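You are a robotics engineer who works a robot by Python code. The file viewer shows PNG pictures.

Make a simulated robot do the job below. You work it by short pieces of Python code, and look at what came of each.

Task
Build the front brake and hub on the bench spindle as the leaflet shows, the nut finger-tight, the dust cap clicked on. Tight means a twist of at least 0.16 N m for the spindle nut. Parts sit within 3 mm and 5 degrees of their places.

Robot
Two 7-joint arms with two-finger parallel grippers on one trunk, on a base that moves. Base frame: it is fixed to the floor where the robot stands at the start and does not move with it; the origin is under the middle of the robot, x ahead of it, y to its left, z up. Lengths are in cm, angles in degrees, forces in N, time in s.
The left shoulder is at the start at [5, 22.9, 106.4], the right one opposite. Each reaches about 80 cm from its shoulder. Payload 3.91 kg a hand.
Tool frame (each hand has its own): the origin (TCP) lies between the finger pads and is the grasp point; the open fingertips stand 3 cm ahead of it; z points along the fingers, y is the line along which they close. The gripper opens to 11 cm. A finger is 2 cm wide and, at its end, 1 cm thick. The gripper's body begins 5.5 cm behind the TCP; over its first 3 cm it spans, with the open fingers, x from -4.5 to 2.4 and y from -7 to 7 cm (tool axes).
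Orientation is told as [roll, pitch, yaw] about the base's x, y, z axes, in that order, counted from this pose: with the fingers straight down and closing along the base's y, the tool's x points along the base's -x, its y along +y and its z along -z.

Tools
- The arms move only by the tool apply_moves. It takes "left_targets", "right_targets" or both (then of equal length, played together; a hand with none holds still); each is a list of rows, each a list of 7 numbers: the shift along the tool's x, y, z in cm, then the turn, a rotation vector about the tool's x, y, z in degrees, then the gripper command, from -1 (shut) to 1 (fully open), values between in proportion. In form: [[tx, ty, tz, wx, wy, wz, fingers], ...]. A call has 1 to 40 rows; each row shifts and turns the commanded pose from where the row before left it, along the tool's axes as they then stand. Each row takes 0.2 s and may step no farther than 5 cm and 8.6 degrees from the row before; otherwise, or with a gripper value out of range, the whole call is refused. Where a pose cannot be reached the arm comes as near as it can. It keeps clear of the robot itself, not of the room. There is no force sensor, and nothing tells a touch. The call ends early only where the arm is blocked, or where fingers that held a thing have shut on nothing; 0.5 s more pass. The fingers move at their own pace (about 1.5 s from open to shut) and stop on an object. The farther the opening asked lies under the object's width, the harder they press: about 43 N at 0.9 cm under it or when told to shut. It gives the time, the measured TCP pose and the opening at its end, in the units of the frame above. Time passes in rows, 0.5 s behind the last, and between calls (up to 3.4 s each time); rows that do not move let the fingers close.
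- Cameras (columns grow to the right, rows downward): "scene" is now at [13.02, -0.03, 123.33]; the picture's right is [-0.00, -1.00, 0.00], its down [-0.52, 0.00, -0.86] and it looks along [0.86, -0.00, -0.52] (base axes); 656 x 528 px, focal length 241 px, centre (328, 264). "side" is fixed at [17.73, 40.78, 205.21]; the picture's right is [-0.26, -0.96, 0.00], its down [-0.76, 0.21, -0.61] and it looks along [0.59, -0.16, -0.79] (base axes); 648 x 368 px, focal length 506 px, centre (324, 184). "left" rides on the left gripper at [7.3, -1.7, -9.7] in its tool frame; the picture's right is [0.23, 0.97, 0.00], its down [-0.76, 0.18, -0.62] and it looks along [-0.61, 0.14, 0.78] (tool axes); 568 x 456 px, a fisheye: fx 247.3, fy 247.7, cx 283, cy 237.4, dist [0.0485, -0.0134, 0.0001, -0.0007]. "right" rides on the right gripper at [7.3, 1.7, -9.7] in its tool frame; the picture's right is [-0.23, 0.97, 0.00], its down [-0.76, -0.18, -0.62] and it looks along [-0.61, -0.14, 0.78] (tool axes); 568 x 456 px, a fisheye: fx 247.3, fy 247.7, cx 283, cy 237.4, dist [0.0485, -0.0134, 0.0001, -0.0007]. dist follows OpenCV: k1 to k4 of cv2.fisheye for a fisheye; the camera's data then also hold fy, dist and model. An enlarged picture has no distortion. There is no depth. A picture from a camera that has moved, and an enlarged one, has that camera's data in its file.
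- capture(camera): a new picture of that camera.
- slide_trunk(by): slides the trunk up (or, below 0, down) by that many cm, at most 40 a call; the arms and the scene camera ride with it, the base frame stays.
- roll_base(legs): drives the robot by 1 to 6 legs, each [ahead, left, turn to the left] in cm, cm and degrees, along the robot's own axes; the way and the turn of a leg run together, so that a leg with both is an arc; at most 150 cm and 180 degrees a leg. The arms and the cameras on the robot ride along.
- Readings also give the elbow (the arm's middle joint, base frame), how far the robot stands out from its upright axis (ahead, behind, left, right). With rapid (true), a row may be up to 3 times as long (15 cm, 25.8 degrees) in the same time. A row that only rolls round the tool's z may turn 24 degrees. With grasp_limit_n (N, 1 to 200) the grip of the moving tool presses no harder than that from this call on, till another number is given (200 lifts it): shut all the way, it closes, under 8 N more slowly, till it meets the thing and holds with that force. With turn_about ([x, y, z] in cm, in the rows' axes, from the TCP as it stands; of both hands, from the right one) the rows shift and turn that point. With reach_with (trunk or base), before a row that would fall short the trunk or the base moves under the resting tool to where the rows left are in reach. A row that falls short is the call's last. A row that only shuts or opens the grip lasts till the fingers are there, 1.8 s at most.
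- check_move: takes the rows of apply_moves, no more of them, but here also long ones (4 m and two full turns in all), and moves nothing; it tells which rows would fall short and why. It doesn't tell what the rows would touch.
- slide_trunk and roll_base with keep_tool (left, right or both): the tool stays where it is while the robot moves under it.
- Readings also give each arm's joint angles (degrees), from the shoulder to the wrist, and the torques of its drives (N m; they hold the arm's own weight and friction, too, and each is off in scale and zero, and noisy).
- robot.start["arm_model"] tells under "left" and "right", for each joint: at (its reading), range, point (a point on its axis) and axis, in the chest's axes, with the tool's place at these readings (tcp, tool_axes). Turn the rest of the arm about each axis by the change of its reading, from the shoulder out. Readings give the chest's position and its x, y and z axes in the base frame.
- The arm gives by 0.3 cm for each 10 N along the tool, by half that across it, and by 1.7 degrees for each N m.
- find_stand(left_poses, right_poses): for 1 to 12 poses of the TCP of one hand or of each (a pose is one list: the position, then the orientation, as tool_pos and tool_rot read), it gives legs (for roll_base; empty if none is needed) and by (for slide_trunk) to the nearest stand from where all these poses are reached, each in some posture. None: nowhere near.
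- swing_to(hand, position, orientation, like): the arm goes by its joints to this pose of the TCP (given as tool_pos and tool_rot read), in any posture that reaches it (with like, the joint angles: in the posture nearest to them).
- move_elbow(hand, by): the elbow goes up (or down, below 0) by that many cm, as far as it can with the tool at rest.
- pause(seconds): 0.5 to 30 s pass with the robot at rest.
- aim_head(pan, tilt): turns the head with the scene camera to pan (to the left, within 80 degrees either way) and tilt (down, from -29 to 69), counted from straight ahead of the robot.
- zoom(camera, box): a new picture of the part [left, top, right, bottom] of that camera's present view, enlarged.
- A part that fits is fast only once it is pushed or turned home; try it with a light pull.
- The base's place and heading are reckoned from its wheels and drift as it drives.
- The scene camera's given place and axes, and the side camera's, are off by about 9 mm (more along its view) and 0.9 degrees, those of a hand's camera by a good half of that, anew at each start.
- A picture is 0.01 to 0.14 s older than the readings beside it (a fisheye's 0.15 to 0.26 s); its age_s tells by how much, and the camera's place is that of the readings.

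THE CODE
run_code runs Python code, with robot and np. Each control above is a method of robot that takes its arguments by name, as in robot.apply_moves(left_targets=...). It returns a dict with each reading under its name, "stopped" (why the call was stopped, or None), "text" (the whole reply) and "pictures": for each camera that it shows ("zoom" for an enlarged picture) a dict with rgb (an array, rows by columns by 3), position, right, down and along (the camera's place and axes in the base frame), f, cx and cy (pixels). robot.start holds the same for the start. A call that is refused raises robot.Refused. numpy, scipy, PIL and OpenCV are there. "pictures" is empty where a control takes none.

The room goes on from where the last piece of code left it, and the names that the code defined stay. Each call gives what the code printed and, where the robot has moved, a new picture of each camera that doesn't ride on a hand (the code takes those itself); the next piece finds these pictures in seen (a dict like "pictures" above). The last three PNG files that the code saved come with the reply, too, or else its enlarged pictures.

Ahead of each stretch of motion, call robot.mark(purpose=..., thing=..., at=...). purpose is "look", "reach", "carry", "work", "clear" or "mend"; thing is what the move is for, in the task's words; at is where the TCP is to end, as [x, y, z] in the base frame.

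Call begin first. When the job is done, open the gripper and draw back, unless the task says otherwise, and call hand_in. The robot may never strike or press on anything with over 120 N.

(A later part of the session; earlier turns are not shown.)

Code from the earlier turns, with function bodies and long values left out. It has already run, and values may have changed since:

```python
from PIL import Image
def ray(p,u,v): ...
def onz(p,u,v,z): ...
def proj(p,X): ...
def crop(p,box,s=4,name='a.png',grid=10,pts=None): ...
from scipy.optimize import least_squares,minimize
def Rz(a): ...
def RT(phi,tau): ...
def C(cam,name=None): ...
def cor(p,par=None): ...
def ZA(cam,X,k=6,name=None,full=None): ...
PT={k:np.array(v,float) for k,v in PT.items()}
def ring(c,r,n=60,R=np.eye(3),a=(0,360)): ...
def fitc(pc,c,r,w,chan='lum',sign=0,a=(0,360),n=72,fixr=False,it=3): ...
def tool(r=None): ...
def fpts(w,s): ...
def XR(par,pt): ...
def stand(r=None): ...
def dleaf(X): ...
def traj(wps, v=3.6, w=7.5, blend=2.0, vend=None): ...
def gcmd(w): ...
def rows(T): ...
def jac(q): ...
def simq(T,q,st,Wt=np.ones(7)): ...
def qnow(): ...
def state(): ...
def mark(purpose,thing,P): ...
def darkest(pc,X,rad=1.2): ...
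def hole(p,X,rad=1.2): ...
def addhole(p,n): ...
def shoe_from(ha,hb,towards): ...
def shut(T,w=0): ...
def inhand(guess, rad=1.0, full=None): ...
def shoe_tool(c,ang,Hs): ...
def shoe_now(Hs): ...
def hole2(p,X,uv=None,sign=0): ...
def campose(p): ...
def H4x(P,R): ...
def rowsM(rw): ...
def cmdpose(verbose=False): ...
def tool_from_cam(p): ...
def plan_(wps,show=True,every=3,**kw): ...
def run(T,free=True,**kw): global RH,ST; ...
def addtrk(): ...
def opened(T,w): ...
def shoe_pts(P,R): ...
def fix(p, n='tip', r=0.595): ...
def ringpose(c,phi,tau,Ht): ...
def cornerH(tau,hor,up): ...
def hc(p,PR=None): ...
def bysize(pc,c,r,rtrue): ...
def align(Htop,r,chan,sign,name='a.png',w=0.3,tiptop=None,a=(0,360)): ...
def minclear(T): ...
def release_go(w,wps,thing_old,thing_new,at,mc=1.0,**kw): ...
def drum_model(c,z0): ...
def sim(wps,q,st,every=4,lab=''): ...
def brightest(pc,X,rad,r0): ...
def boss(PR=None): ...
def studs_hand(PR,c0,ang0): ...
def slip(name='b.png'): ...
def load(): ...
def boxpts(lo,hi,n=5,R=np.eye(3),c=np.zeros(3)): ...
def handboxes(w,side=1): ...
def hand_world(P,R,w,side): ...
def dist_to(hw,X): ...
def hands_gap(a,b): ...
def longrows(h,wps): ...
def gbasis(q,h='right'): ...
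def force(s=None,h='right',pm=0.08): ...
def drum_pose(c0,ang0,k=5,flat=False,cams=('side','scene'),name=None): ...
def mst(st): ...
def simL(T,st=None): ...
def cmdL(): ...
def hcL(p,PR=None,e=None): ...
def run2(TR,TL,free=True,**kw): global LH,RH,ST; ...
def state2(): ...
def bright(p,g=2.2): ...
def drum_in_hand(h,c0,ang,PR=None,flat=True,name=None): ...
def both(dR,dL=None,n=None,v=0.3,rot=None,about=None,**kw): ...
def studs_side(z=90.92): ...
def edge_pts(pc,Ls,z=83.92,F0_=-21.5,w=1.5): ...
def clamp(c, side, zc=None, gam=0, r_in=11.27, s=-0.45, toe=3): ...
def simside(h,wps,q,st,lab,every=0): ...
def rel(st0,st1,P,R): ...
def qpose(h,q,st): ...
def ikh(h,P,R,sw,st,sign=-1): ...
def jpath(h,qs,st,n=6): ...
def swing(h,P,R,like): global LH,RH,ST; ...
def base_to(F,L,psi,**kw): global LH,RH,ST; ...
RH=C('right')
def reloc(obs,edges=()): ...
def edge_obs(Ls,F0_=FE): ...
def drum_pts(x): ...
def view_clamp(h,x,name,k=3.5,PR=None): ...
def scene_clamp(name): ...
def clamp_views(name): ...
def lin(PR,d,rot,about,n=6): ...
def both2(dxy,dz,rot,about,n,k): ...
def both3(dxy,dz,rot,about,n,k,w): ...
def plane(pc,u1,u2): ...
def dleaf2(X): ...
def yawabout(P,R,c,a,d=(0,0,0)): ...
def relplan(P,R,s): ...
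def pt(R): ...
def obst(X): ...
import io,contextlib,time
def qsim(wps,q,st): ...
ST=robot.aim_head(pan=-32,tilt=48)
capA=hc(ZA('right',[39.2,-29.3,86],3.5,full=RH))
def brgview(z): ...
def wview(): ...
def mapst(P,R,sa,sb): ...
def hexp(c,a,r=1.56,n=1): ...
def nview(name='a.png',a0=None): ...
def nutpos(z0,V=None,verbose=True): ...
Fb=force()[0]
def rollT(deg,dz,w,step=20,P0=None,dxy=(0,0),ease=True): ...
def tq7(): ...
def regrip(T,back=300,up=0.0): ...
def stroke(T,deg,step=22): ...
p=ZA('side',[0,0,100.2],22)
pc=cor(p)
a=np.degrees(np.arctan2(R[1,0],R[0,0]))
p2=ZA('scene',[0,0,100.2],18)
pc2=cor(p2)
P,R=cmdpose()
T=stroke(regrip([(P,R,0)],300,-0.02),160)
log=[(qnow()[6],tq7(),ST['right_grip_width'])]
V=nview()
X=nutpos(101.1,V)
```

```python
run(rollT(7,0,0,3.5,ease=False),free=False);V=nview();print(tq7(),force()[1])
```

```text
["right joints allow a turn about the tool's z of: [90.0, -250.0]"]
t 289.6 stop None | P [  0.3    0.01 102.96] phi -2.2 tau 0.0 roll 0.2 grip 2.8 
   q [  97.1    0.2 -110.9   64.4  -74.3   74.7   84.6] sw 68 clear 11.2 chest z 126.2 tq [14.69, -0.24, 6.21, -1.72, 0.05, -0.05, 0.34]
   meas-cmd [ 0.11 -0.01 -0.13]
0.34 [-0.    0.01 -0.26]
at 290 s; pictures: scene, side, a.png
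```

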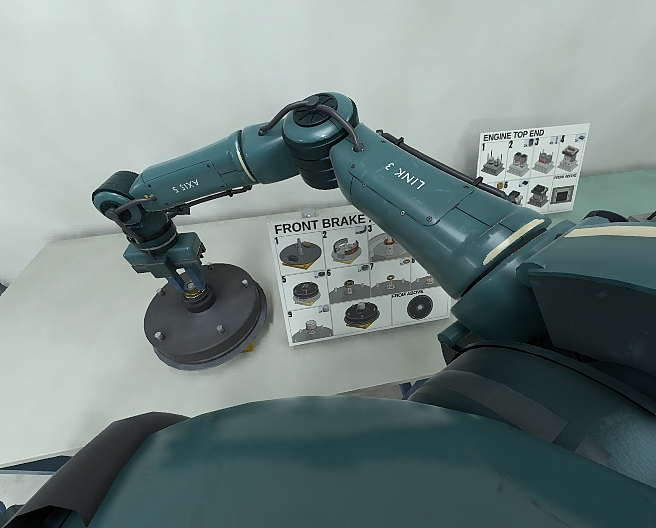

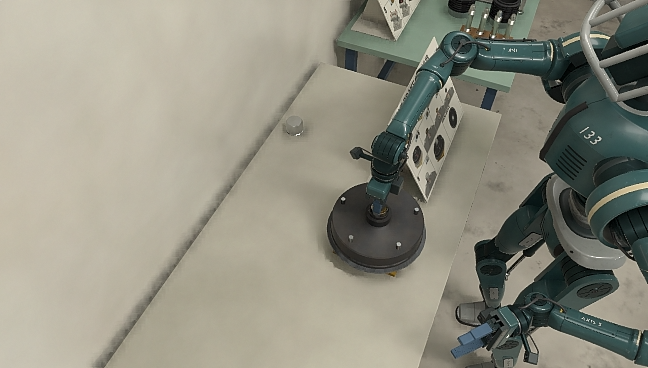

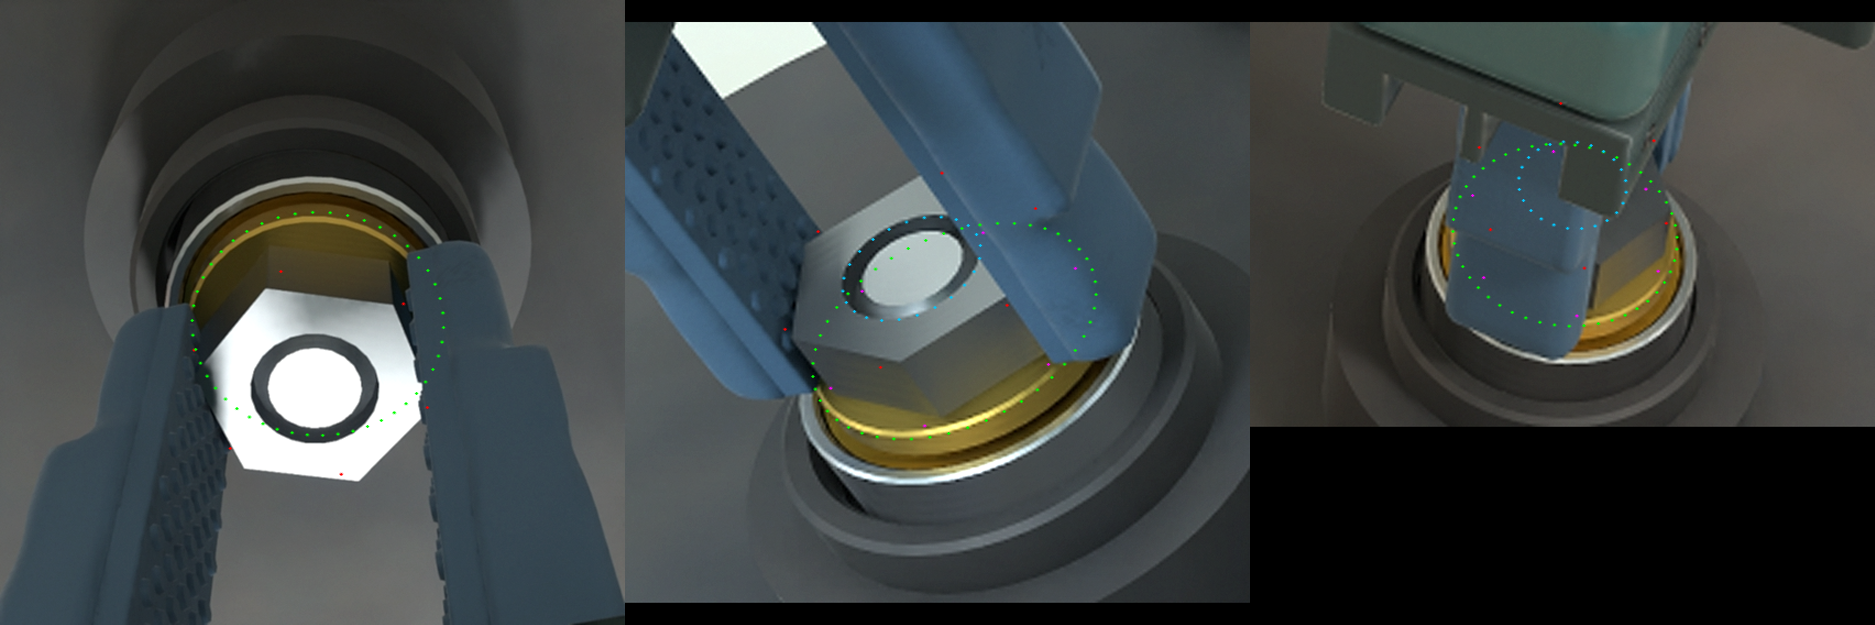

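```python
pcap=ZA('side',[39.2,-29.3,86],14);cs=cor(pcap)
o1,d1=ray(capA,326,333.5)
ft=None
for z in(88.2,88.4,88.6):
    a_=fitc(capA,onz(capA,326,333.5,z),2.4,0.4,'lum',-1,it=4);b_=fitc(cs,[39.2,-29.3,z],2.4,0.35,'lum',0,it=4);print(z,a_[:3],b_[:3])
c0=np.array([39.2,-29.3,83.88])
Image.fromarray(np.hstack([crop(bright(capA,1.3),[200,200,520,520],2.5,None,0,[a_[3][::2],proj(capA,ring(c0,3.0,48))]),crop(bright(pcap,1.2),[164,24,484,344],2.5,None,0,[b_[3][::2],proj(cs,ring(c0,3.0,48))])])).save('a.png')
st=stand();P,R=cmdpose()
for S3 in((-42.8,-24,46,st[3]),(-42.6,-24,50,st[3]),(-42.6,-21,50,st[3]),(-42.6,-26,53,st[3])):
  for tau in(27,35):
    H=cornerH(tau,0.2,0);Pg,Rg=ringpose(c0+[0,0,0.9],5,tau,H)
    q0=ikh('right',np.array([6,-2,108.]),RT(0,10),72,S3,1)
    q1=sim([(np.array([27,-12,106.]),Rg),(Pg+[-1,1,8],Rg),(Pg,Rg)],q0,S3,0,str((S3[:3],tau)))
```

```text
88.2 (array([ 39.1 , -29.24,  88.2 ]), np.float64(2.3809633884956756), 0.004298939040510152) (array([ 39.14, -28.9 ,  88.2 ]), np.float64(2.3848881834599394), 0.007079519859280348)
88.4 (array([ 38.99, -29.36,  88.4 ]), np.float64(2.3510220974891896), 0.004094827113621413) (array([ 39.25, -29.14,  88.4 ]), np.float64(2.383719879520891), 0.047787954839233926)
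88.6 (array([ 38.88, -29.48,  88.6 ]), np.float64(2.3203320481039538), 0.004407650437634469) (array([ 39.07, -29.2 ,  88.6 ]), np.float64(2.3476804385734695), 0.03765918579634642)
((-42.8, -24, 46), 27) rows 18 clear 4.3 err 0.0 margins [62. 61. 23. 45. 57. 36. 68.] end [  78.   58. -121.   49.  -86.   32.   42.]
((-42.8, -24, 46), 35) rows 18 clear 5.4 err 0.0 margins [61. 61. 17. 45. 45. 36. 68.] end [  82.   60. -130.   58. -109.   24.   69.]
((-42.6, -24, 50), 27) rows 18 clear 5.8 err 0.0 margins [59. 67. 19. 41. 55. 36. 65.] end [  81.   64. -127.   54.  -87.   30.   45.]
((-42.6, -24, 50), 35) rows 18 clear 5.8 err 0.0 margins [58. 67. 12. 41. 42. 36. 65.] end [  85.   66. -135.   62. -113.   23.   74.]
((-42.6, -21, 50), 27) rows 18 clear 6.0 err 0.0 margins [56. 70. 15. 35. 54. 37. 65.] end [  82.   67. -131.   55.  -83.   27.   41.]
((-42.6, -21, 50), 35) rows 18 clear 5.8 err 0.0 margins [55. 68.  8. 35. 41. 37. 65.] end [  87.   69. -139.   63. -112.   20.   72.]
((-42.6, -26, 53), 27) rows 18 clear 6.0 err 0.0 margins [58. 68. 17. 42. 54. 36. 65.] end [  82.   66. -130.   56.  -88.   29.   49.]
((-42.6, -26, 53), 35) rows 18 clear 5.8 err 0.0 margins [58. 68. 10. 42. 41. 36. 65.] end [  86.   68. -137.   64. -116.   24.   78.]
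at 290 s; pictures: a.png
```

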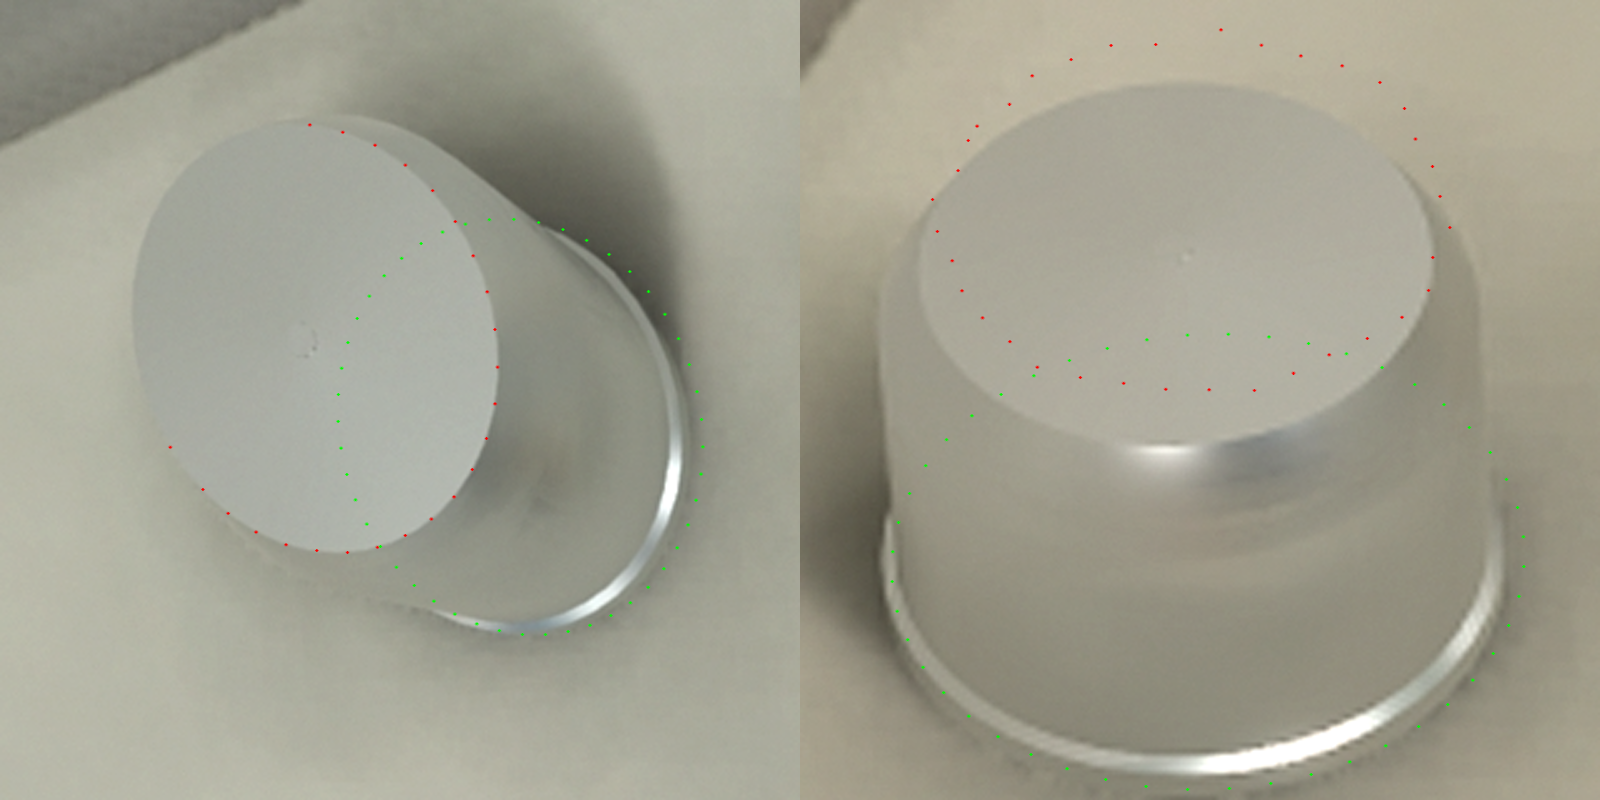

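```python
def tri2(rays):
    A=sum(np.eye(3)-np.outer(d,d) for o,d in rays);b=sum((np.eye(3)-np.outer(d,d))@o for o,d in rays);X=np.linalg.solve(A,b);return X,[round(float(np.linalg.norm(np.cross(X-o,d))),3) for o,d in rays]
o1,d1=ray(capA,200+307/2.5,200+340/2.5);apex=tri2([(o1+[0.09,0.12,0],d1),ray(cs,164+386/2.5,24+257/2.5)]);print(apex);PT['cap']=apex[0]
P,R=cmdpose();Pm,Rm=np.array([3,-1,108.]),RT(0,10)
release_go(4.4,[(P+[0,0,2.5],R,5.2,2.0),(Pm,Rm,7.0)],'spindle nut','dust cap',PT['cap'])
ims=[]
for cam in('scene','side'):
    p=ZA(cam,[0,0,99.8],12);pc=fix(p);az=np.degrees(np.arctan2(pc['position'][1],pc['position'][0]))
    f1=fitc(pc,PT['drum'],2.2,0.12,'lum',1,a=(az-85,az+85),fixr=True);f2=fitc(pc,PT['drum']-[0,0,1],3.4,0.15,'lum',-1,a=(az-85,az+85));print(cam,f1[:3],f2[:3])
    ims.append(crop(bright(p,1.5),[40,0,608,528],1.3,None,0,[f1[3][::3],f2[3][::3]]))
Image.fromarray(np.hstack(ims)).save('b.png');nutpos(101.11)
base_to(-42.9,-23,49.5,keep_tool='right')
```

```text
(array([ 39.19, -29.07,  88.17]), [0.084, 0.084])
0 [  0.04   0.05 103.11] [  97.    0. -111.   65.  -74.   75.   85.] sw 68 clear 11.2 err 0.0
5 [  3.  -1. 108.] [ 104.    2. -112.   69.  -79.   75.   85.] sw 65 clear 10.7 err 0.0
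rows 5 min clear 10.7 max err 0.0
["right joints allow a turn about the tool's z of: [90.0, -250.0]"]
t 290.2 stop None | P [  0.31   0.03 102.97] phi -2.9 tau -0.1 roll 0.2 grip 4.44 
   q [  97.     0.3 -110.8   64.2  -74.    74.8   85. ] sw 69 clear 11.1 chest z 126.2 tq [14.79, -0.71, 5.95, -1.66, -0.29, -0.01, 0.05]
   meas-cmd [ 0.2  -0.03 -0.13]
["right joints allow a turn about the tool's z of: [90.0, -250.0]"]
t 291.6 stop None | P [  3.04  -0.88 108.03] phi -0.2 tau 9.9 roll 0.2 grip 6.97 
   q [ 104.2    2.4 -111.7   68.7  -78.7   75.5   85.1] sw 65 clear 10.7 chest z 126.2 tq [14.66, 0.19, 5.97, -2.19, -0.36, 0.12, 0.09]
   meas-cmd [0.02 0.04 0.05]
  fix scene [-0.    0.01  0.  ] 0.596 0.003
scene (array([-0.03,  0.06, 98.59]), 2.2, 0.014264413886332816) (array([-0.  ,  0.1 , 97.59]), np.float64(3.3945787011899515), 0.00398886063684456)
  fix side [ 0. -0.  0.] 0.597 0.003
side (array([ 0.01,  0.15, 98.59]), 2.2, 0.006766235080431615) (array([ 0.01,  0.15, 97.59]), np.float64(3.3868680464600094), 0.003843109349594531)
  scene [  0.01   0.01 101.11] e 0.004 on axis [ -0.     0.   101.12]
  side [  0.01  -0.02 101.11] e 0.005 on axis [  0.01   0.   101.13]
  nut top [  0.    -0.   101.12]
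None [77.12, -40.47, 98.4]
t 296.1 stop None | P [  3.2   -1.4  107.98] phi -0.1 tau 9.9 roll 0.1 grip 6.97 
   q [ 116.5   39.5 -123.   106.5  -83.8   73.6  110.5] sw 65 clear 10.3 chest z 126.0 tq [11.81, -1.74, 6.16, -1.43, -0.45, 0.11, 0.04]
   R meas-cmd [ 0. -0.  0.] F [-0.3 -0.6  0.2] | L meas-cmd [0. 0. 0.] F [-3.8 -7.6  4.6] grip 5.87 
   qL [-39.2, 37.6, -11.0, 124.6, -80.0, -58.2, 16.3] [-0.51, 4.23, 2.67, 5.27, -0.94, -0.47, -0.09]
(np.float64(-42.907095891173434), np.float64(-23.094201168214134), np.float64(49.13991280260331), np.float64(126.05))
at 296 s; pictures: scene, side, b.png
```

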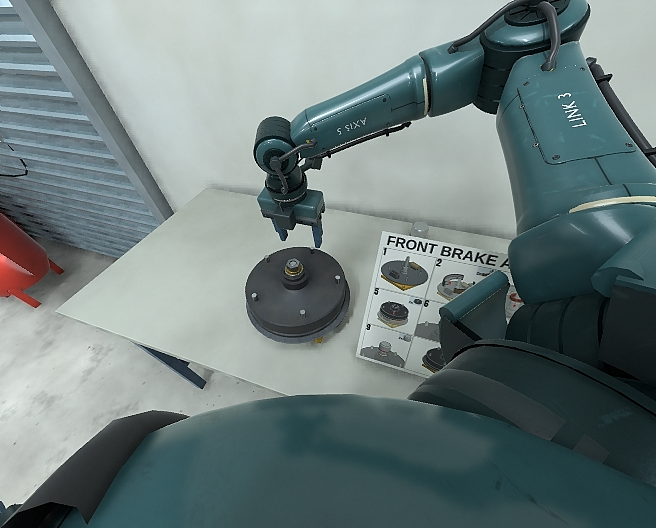

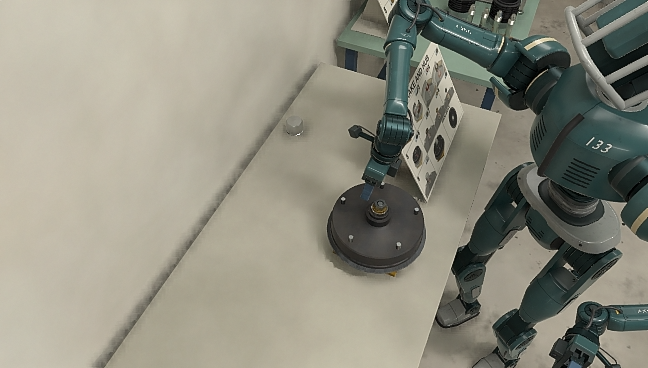

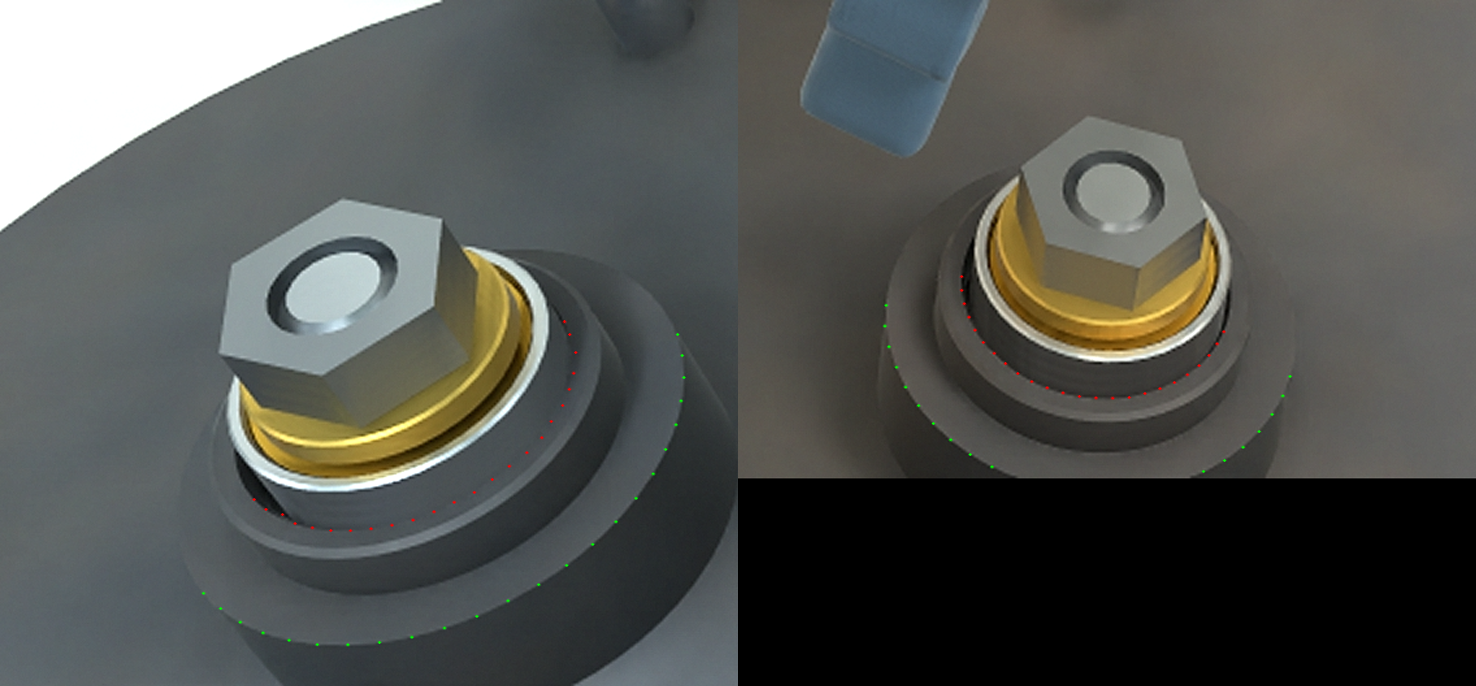

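```python
xs=drum_pose([0,0.12,98.59],68.1,flat=True,cams=('side',));xc=drum_pose([0,0.12,98.59],68.1,flat=True,cams=('scene',))
f=C('scene');pz=ZA('scene',PT['tip'],5,full=f);pc=cor(pz)
obs=[(pz,proj(pc,xc[:3]+Rz(xc[5]+72*i)@[10.24,0,-1.93])[0],np.array([0.02,0.12,98.59])+Rz(68.15+72*i)@[10.24,0,-1.93]) for i in range(5)]
reloc(obs);print(stand());fix(ZA('scene',PT['tip'],14,full=f))
tau=25;Hc=cornerH(tau,0.15,0);c0=np.array([39.2,-29.1,83.88]);Pg,Rg=ringpose(c0+[0,0,0.55],3,tau,Hc)
T=plan_([(np.array([26,-14,105.]),Rg,8.2),(Pg+[-1,1,9],Rg,8.2),(Pg+[0,0,4.5],Rg,8.2,2.0)],every=4)
sim([(t[0],t[1]) for t in T[2::2]]+[(Pg,Rg)],qnow(),stand(),0)
txt=robot.check_move(right_targets=rows(T+[(Pg,Rg,8)]))['text'];assert txt.startswith('every row') and minclear(T)[0]>2
mark('reach','dust cap',Pg);run(T)
ph=ZA('right',PT['cap'],3,full=RH);pc=hc(ph);f1=fitc(pc,PT['cap']-[0,0,0.15],2.4,0.4,'lum',0,it=4);print(f1[:3])
crop(bright(ph,1.2),[0,0,568,568],1.6,'a.png',20,[f1[3][::2],proj(pc,ring(c0,3.0,48)),proj(pc,PT['cap'])]);
```

```text
drum [ 0.02  0.12 98.59  0.    0.   68.17] [('side', 0), ('side', 1), ('side', 2), ('side', 4)] max res 0.02
drum [ 0.26 -0.16 98.59 -0.01  0.01 67.73] [('scene', 0), ('scene', 1), ('scene', 2), ('scene', 3), ('scene', 4)] max res 0.05
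reloc [ 0.36 -0.   -0.42] res [-0. -0.  0. -0.  0.  0. -0.  0. -0.  0.]
(np.float64(-42.97603743112308), np.float64(-23.133442613558454), np.float64(49.55977907005171), np.float64(126.05))
  fix scene [0.01 0.01 0.  ] 0.598 0.003
0 [  2.96  -1.1  108.06] [ 117.   40. -123.  106.  -84.   74.  110.] sw 65 clear 10.6 err 0.0
4 [ 11.89  -6.1  106.87] [ 118.   51. -129.  105.  -93.   72.   99.] sw 66 clear 5.0 err 0.0
8 [ 23.89 -12.86 105.24] [ 118.   62. -134.   95. -103.   65.   83.] sw 68 clear 10.3 err 0.0
12 [ 32.65 -22.07 100.19] [ 112.   70. -137.   81. -102.   52.   64.] sw 65 clear 11.8 err 0.0
16 [ 38.25 -28.74  93.84] [  97.   67. -136.   60.  -86.   38.   45.] sw 53 clear 9.1 err 0.0
18 [ 38.64 -29.13  92.08] [  92.   65. -135.   56.  -82.   36.   43.] sw 50 clear 8.1 err 0.0
rows 18 min clear 4.6 max err 0.0
 rows 19 clear 4.6 err 0.0 margins [51. 62. 10. 37. 60. 41. 62.] end [  82.   61. -132.   49.  -75.   30.   39.]
["right joints allow a turn about the tool's z of: [130.0, -210.0]"]
t 300.0 stop None | P [ 38.62 -29.28  92.06] phi 3.0 tau 24.9 roll 0.0 grip 8.18 
   q [  83.8   67.9 -119.6   55.9  -89.5   39.3   42.5] sw 59 clear 6.6 chest z 126.1 tq [10.03, 0.37, 5.32, -1.95, -0.6, -0.41, 0.09]
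   meas-cmd [ 0.   -0.07 -0.  ]
(array([ 39.33, -29.08,  88.02]), np.float64(2.3628855530762674), 0.003562798723861338)
at 300 s; pictures: scene, side, a.png
```

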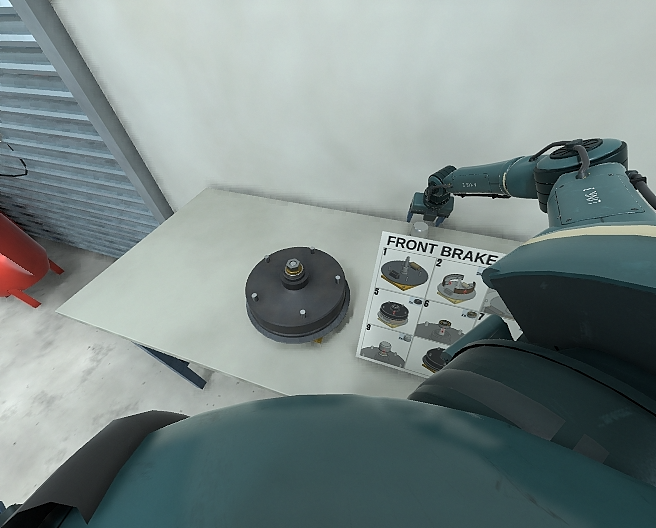

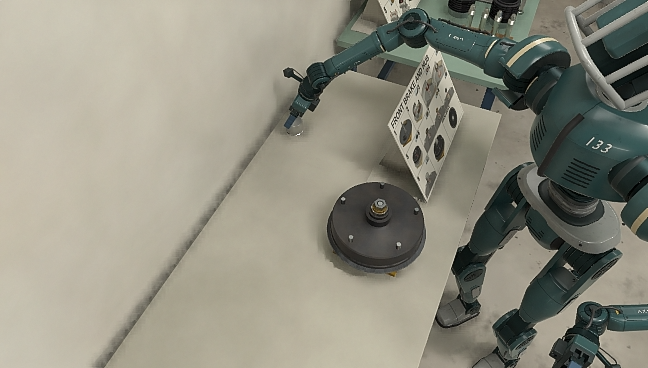

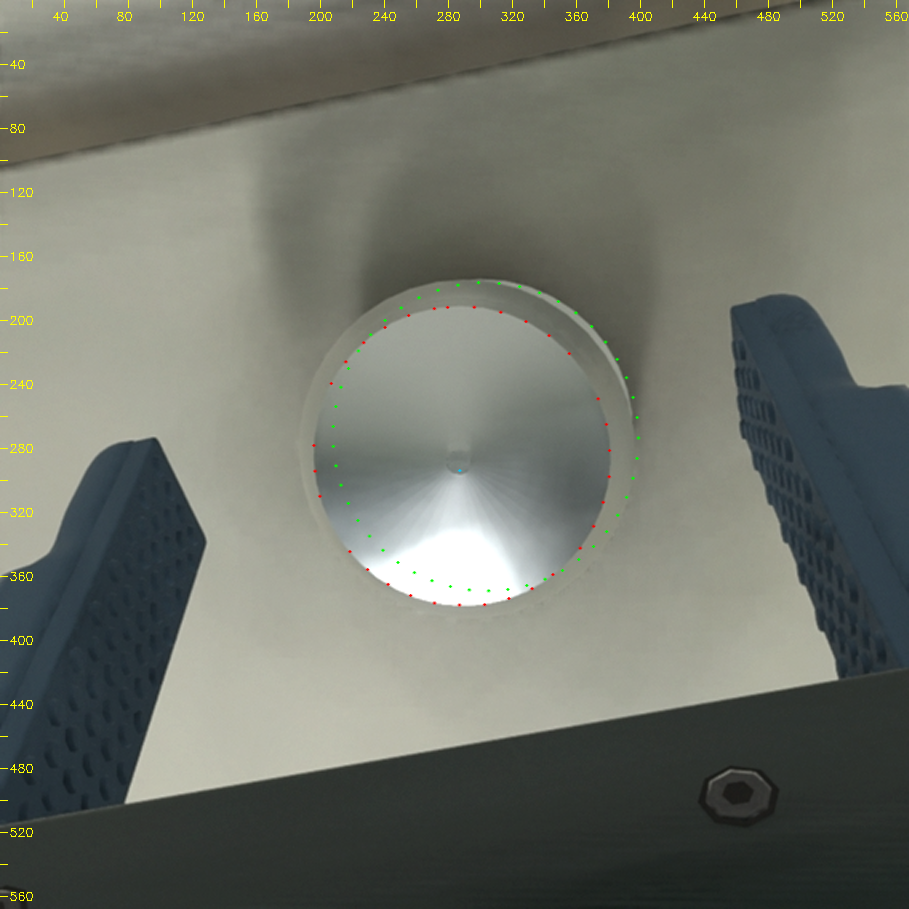

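```python
c0=np.array([f1[0][0],f1[0][1],83.88]);Pg,Rg=ringpose(c0+[0,0,0.6],3,tau,Hc)
T=shut(plan_([(Pg,Rg,7.2,1.4)],show=False));run(T,free=False,grasp_limit_n=200)
P,R=cmdpose();ph=ZA('right',PT['cap'],2.6,full=RH);pc=hc(ph);f2=fitc(pc,f1[0],2.36,0.25,'lum',0,it=4);HC=R.T@(f2[0]-P);UP=R.T@[0,0,1.];print(f2[:3],HC)
Image.fromarray(np.hstack([crop(bright(ph,1.2),[0,0,568,568],1.3,None,0,[f2[3][::2]]),crop(ZA('side',c0+[0,0,2],10),[40,-100,608,468],1.3,None,0)])).save('a.png')
```

```text
["right joints allow a turn about the tool's z of: [130.0, -210.0]"]
t 302.4 stop None | P [ 38.84 -29.17  87.55] phi 3.1 tau 24.9 roll -0.2 grip 5.63 
   q [  74.9   62.7 -117.9   48.   -83.7   34.    39.4] sw 53 clear 4.1 chest z 126.1 tq [10.17, 1.85, 4.2, -2.18, -0.49, -0.43, 0.1]
   meas-cmd [ 0.03 -0.03 -0.03]
(array([ 39.35, -29.07,  88.02]), np.float64(2.3994244126640902), 0.002437470827834076) [ 0.69 -0.01 -0.1 ]
at 302 s; pictures: scene, side, a.png
```

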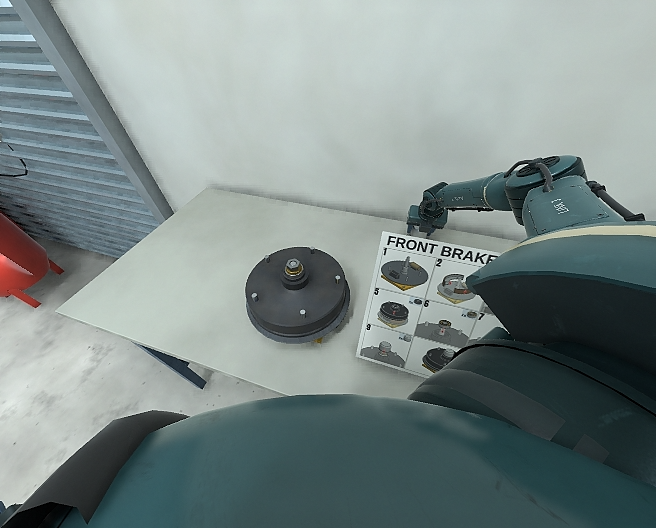

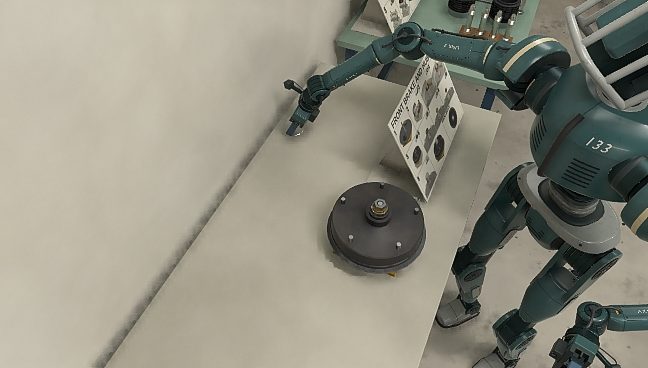

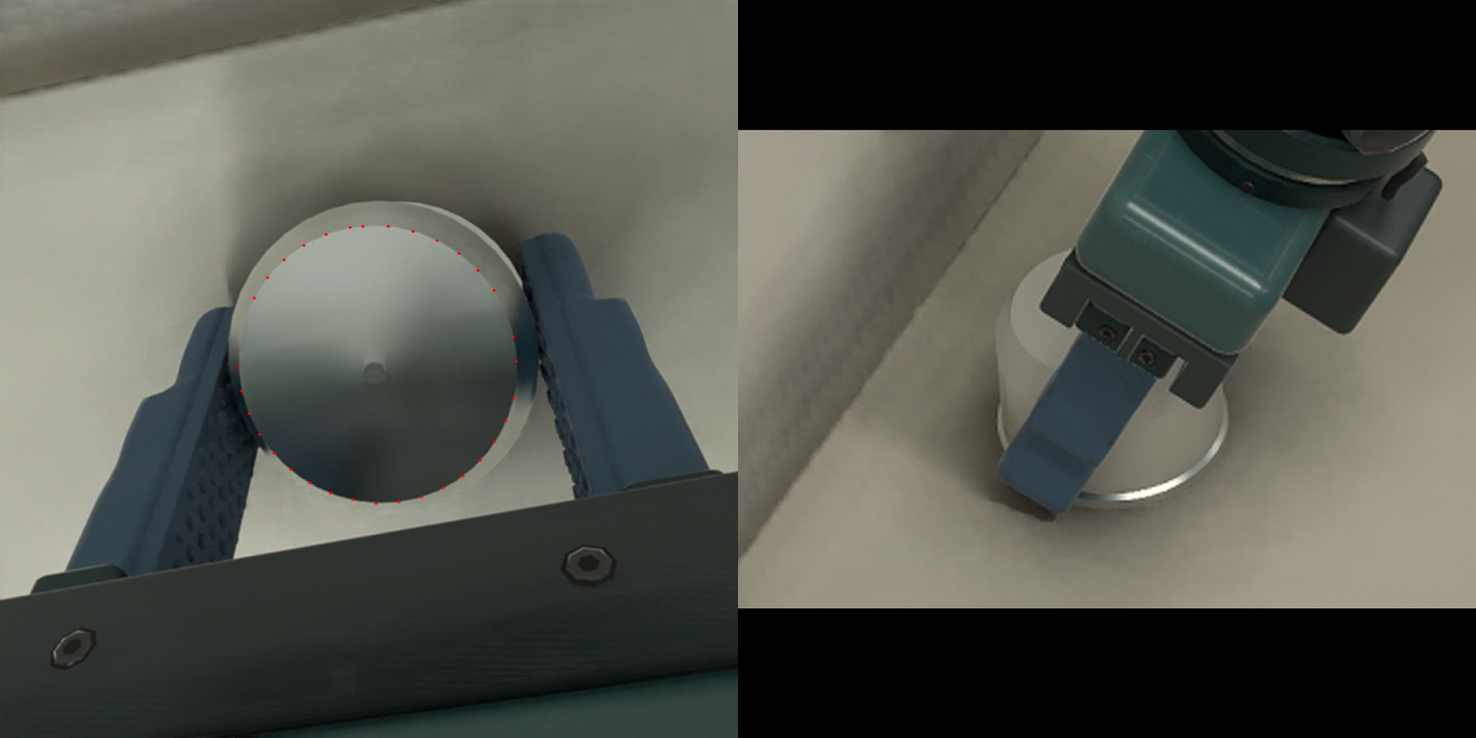

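```python
HCb=HC+R.T@[0,0,-4.14]
Ps,Rs=ringpose([-0.03,0.12,99.3],3,tau,HCb)
T=plan_([(P+[-0.3,0,4],R,0,2.0),(np.array([27,-14,105.]),Rs,0),(Ps+[7,-3,6],Rs,0),(Ps+[0,0,5],Rs,0,2.5),(Ps+[0,0,2.5],Rs,0,1.2),(Ps,Rs,0,0.8)],every=6)
print([np.round(p+r@HCb,1).tolist() for p,r,w in T[-11:]])
assert minclear(T)[0]>2 and minclear(T)[1]<0.2
mark('carry','dust cap',Ps-[0,0,1.7]);run(T);Fb=force()[0];print(Fb)
def cview(zb=None):
    P,R=cmdpose();B=P+R@HCb;zb=zb or B[2];ph=ZA('right',P+R@HC,2.6,full=RH);pc=hc(ph);f_=fitc(pc,P+R@HC,2.4,0.25,'lum',0,it=4);print('  in hand',R.T@(f_[0]-P)-HC,'r %.3f'%f_[1],'cmd bottom',B)
    im=[crop(bright(ph,1.3),[0,0,568,568],1.1,None,0,[f_[3][::3]])];out=[ph]
    for cam in('scene','side'):
        p=ZA(cam,[0,0,99],11);pcs=cor(p);out.append(p);c=np.array([0,0.12,zb])
        im.append(crop(bright(p,1.4),[40,-20,608,548],1.1,None,0,[proj(pcs,ring(c,3.0,48)),proj(pcs,ring([0,0.12,97.59],3.39,48)),proj(pcs,ring(c+[0,0,4.14],2.38,48))]))
    Image.fromarray(np.hstack(im)).save('a.png');return out
V=cview()
```

```text
0 [ 38.77 -29.11  87.63] [  75.   63. -118.   48.  -84.   34.   40.] sw 53 clear 4.2 err 0.0
6 [ 33.45 -22.5   97.48] [  96.   71. -120.   77. -106.   53.   62.] sw 69 clear 9.2 err 0.0
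12 [ 19.99 -10.23 106.38] [ 107.   63. -116.  102. -110.   76.   89.] sw 77 clear 7.0 err 0.0
18 [  2.96  -1.45 108.57] [ 107.   41. -111.  114. -104.   88.  119.] sw 74 clear 10.6 err 0.0
24 [ -0.61   0.08 103.82] [ 101.   34. -113.  113. -108.   86.  128.] sw 73 clear 11.4 err 0.0
26 [ -0.61   0.08 103.06] [ 100.   34. -113.  113. -109.   86.  128.] sw 73 clear 10.9 err 0.0
rows 26 min clear 4.2 max err 0.0
[[8.4, -3.7, 105.0], [5.8, -2.4, 105.1], [3.5, -1.4, 104.8], [1.4, -0.5, 104.5], [0.2, 0.0, 103.8], [-0.0, 0.1, 102.7], [-0.0, 0.1, 101.7], [-0.0, 0.1, 100.8], [-0.0, 0.1, 100.1], [-0.0, 0.1, 99.5], [-0.0, 0.1, 99.3]]
["right joints allow a turn about the tool's z of: [50.0, -300.0]"]
t 307.9 stop None | P [ -0.44   0.15 102.9 ] phi 3.1 tau 24.9 roll 0.0 grip 5.63 
   q [ 101.3   33.3 -114.7  113.  -108.8   84.3  128.5] sw 72 clear 11.0 chest z 126.0 tq [12.28, -1.21, 6.54, -0.78, -0.79, 0.37, 0.06]
   meas-cmd [ 0.05  0.05 -0.08]
[-0.1  0.3  0.9]
  in hand [-0.  0. -0.] r 2.399 cmd bottom [-0.01  0.14 99.25]
at 308 s; pictures: scene, side, a.png
```

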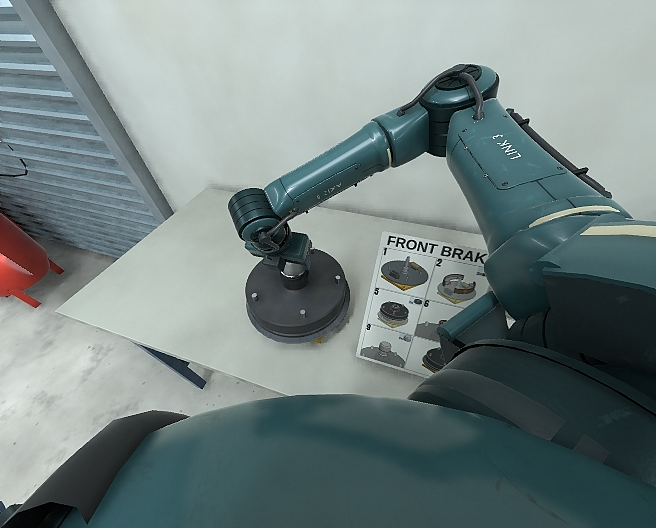

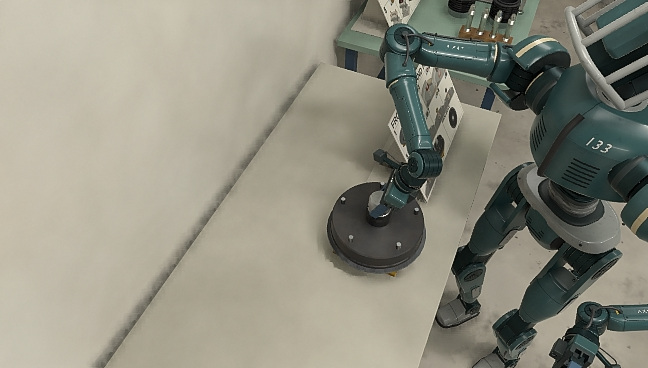

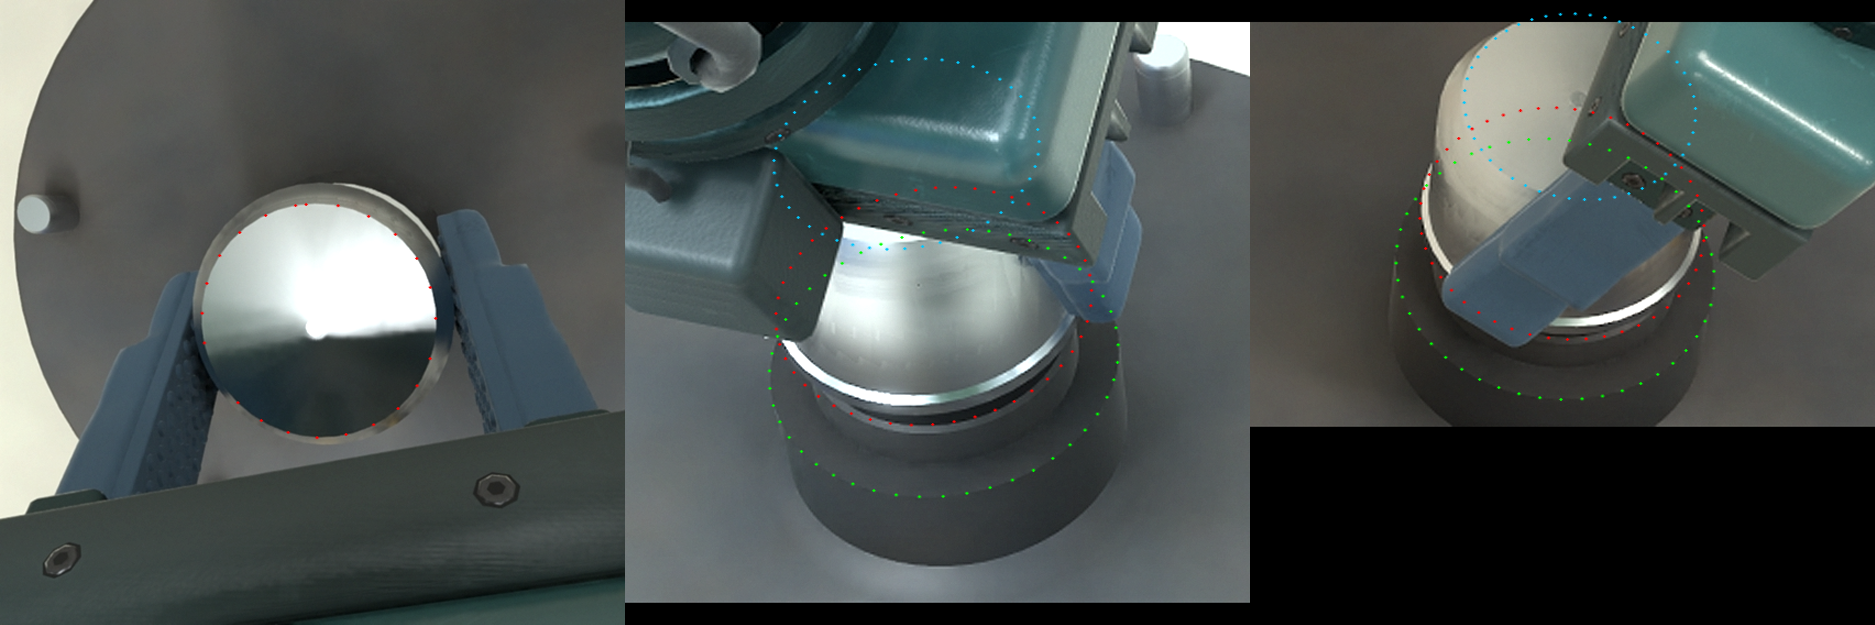

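```python
def lippos(z0,V=None,name='b.png'):
    E=[];ims=[]
    for i,(cam,arcs) in enumerate((('scene',[(150,268)]),('side',[(5,50),(108,185)]))):
        p=ZA(cam,[0,0,z0-0.3],14);pc=cor(p);U=[]
        for a_ in arcs: U.append(fitc(pc,[0,0.12,z0],2.98,0.3,'lum',-1,a=a_,n=30,it=1,fixr=True)[3])
        U=np.vstack(U);E.append((pc,U));ims.append(crop(bright(p,1.2),[0,-20,648,548],1.2,None,0,[U]))
    res=lambda x:np.concatenate([[np.linalg.norm(onz(pc,*u,x[2])[:2]-x[:2])-x[3] for u in U] for pc,U in E])
    s=least_squares(res,[0,0.12,z0,3.0],loss='cauchy',f_scale=0.02);print('  lip',np.round(s.x,3),'e %.3f'%np.median(np.abs(res(s.x))));Image.fromarray(np.hstack(ims)).save(name);return s.x
xl=lippos(99.55)
pc=hc(V[0]);S=np.array([0.02,0.12,98.59])+Rz(68.15)@[10.24,0,-1.93];print(S,fitc(pc,S,0.545,0.3,'lum',-1,it=4)[:3])
pc=cor(ZA('side',[0,0,103],14));print(fitc(pc,[0,0.12,103.39],2.38,0.2,'lum',-1,a=(-60,80),fixr=True)[:3])
print(fitc(cs,[39.3,-29.1,84.15],2.98,0.25,'lum',-1,a=(40,170),fixr=True)[:3],fitc(cs,[39.3,-28.9,88.02],2.38,0.25,'lum',0)[:3])
```

```text
lip [ 0.04  0.18 99.68  2.94] e 0.006
[ 3.83  9.62 96.66] (array([ 3.81,  9.42, 96.66]), np.float64(0.5386441053252988), 0.007932485294732838)
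(array([  0.08,   0.12, 103.39]), 2.38, 0.003678475010125304)
(array([ 39.28, -29.18,  84.15]), 2.98, 0.00905334162486171) (array([ 39.23, -29.06,  88.02]), np.float64(2.388672583801853), 0.007024837412314744)
at 308 s; pictures: b.png
```

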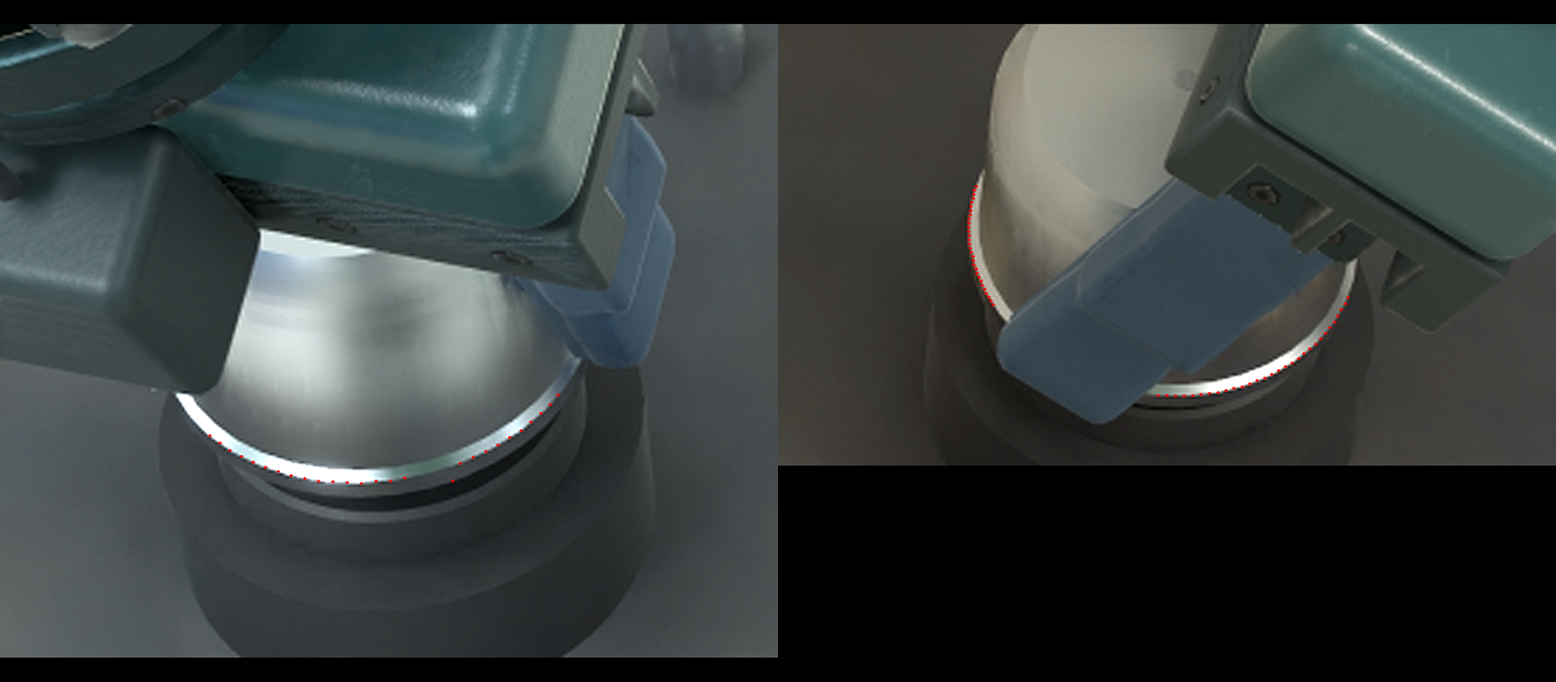

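```python
P,R=cmdpose();d=np.array([-0.04,-0.07,0])
T=plan_([(P+d+[0,0,-0.3],R,0,0.3),(P+d+[0,0,-1.7],R,0,0.3)],show=False);run(T,free=False)
print(force()[0]-Fb);V=cview();xl=lippos(98.1)
```

```text
["right joints allow a turn about the tool's z of: [50.0, -300.0]"]
t 309.8 stop None | P [ -0.67   0.02 101.93] phi 2.8 tau 26.1 roll 0.0 grip 5.63 
   q [ 100.    32.3 -115.3  112.9 -110.8   84.6  130.3] sw 71 clear 10.4 chest z 126.1 tq [7.53, -0.86, 3.27, -0.18, 0.38, -1.92, 0.06]
   meas-cmd [-0.12 -0.04  0.74]
[ -1.    3.3 -15.3]
  in hand [-0.01  0.   -0.  ] r 2.400 cmd bottom [-0.05  0.07 97.55]
  lip [-0.09  0.1  98.29  2.85] e 0.020
at 310 s; pictures: scene, side, a.png, b.png
```

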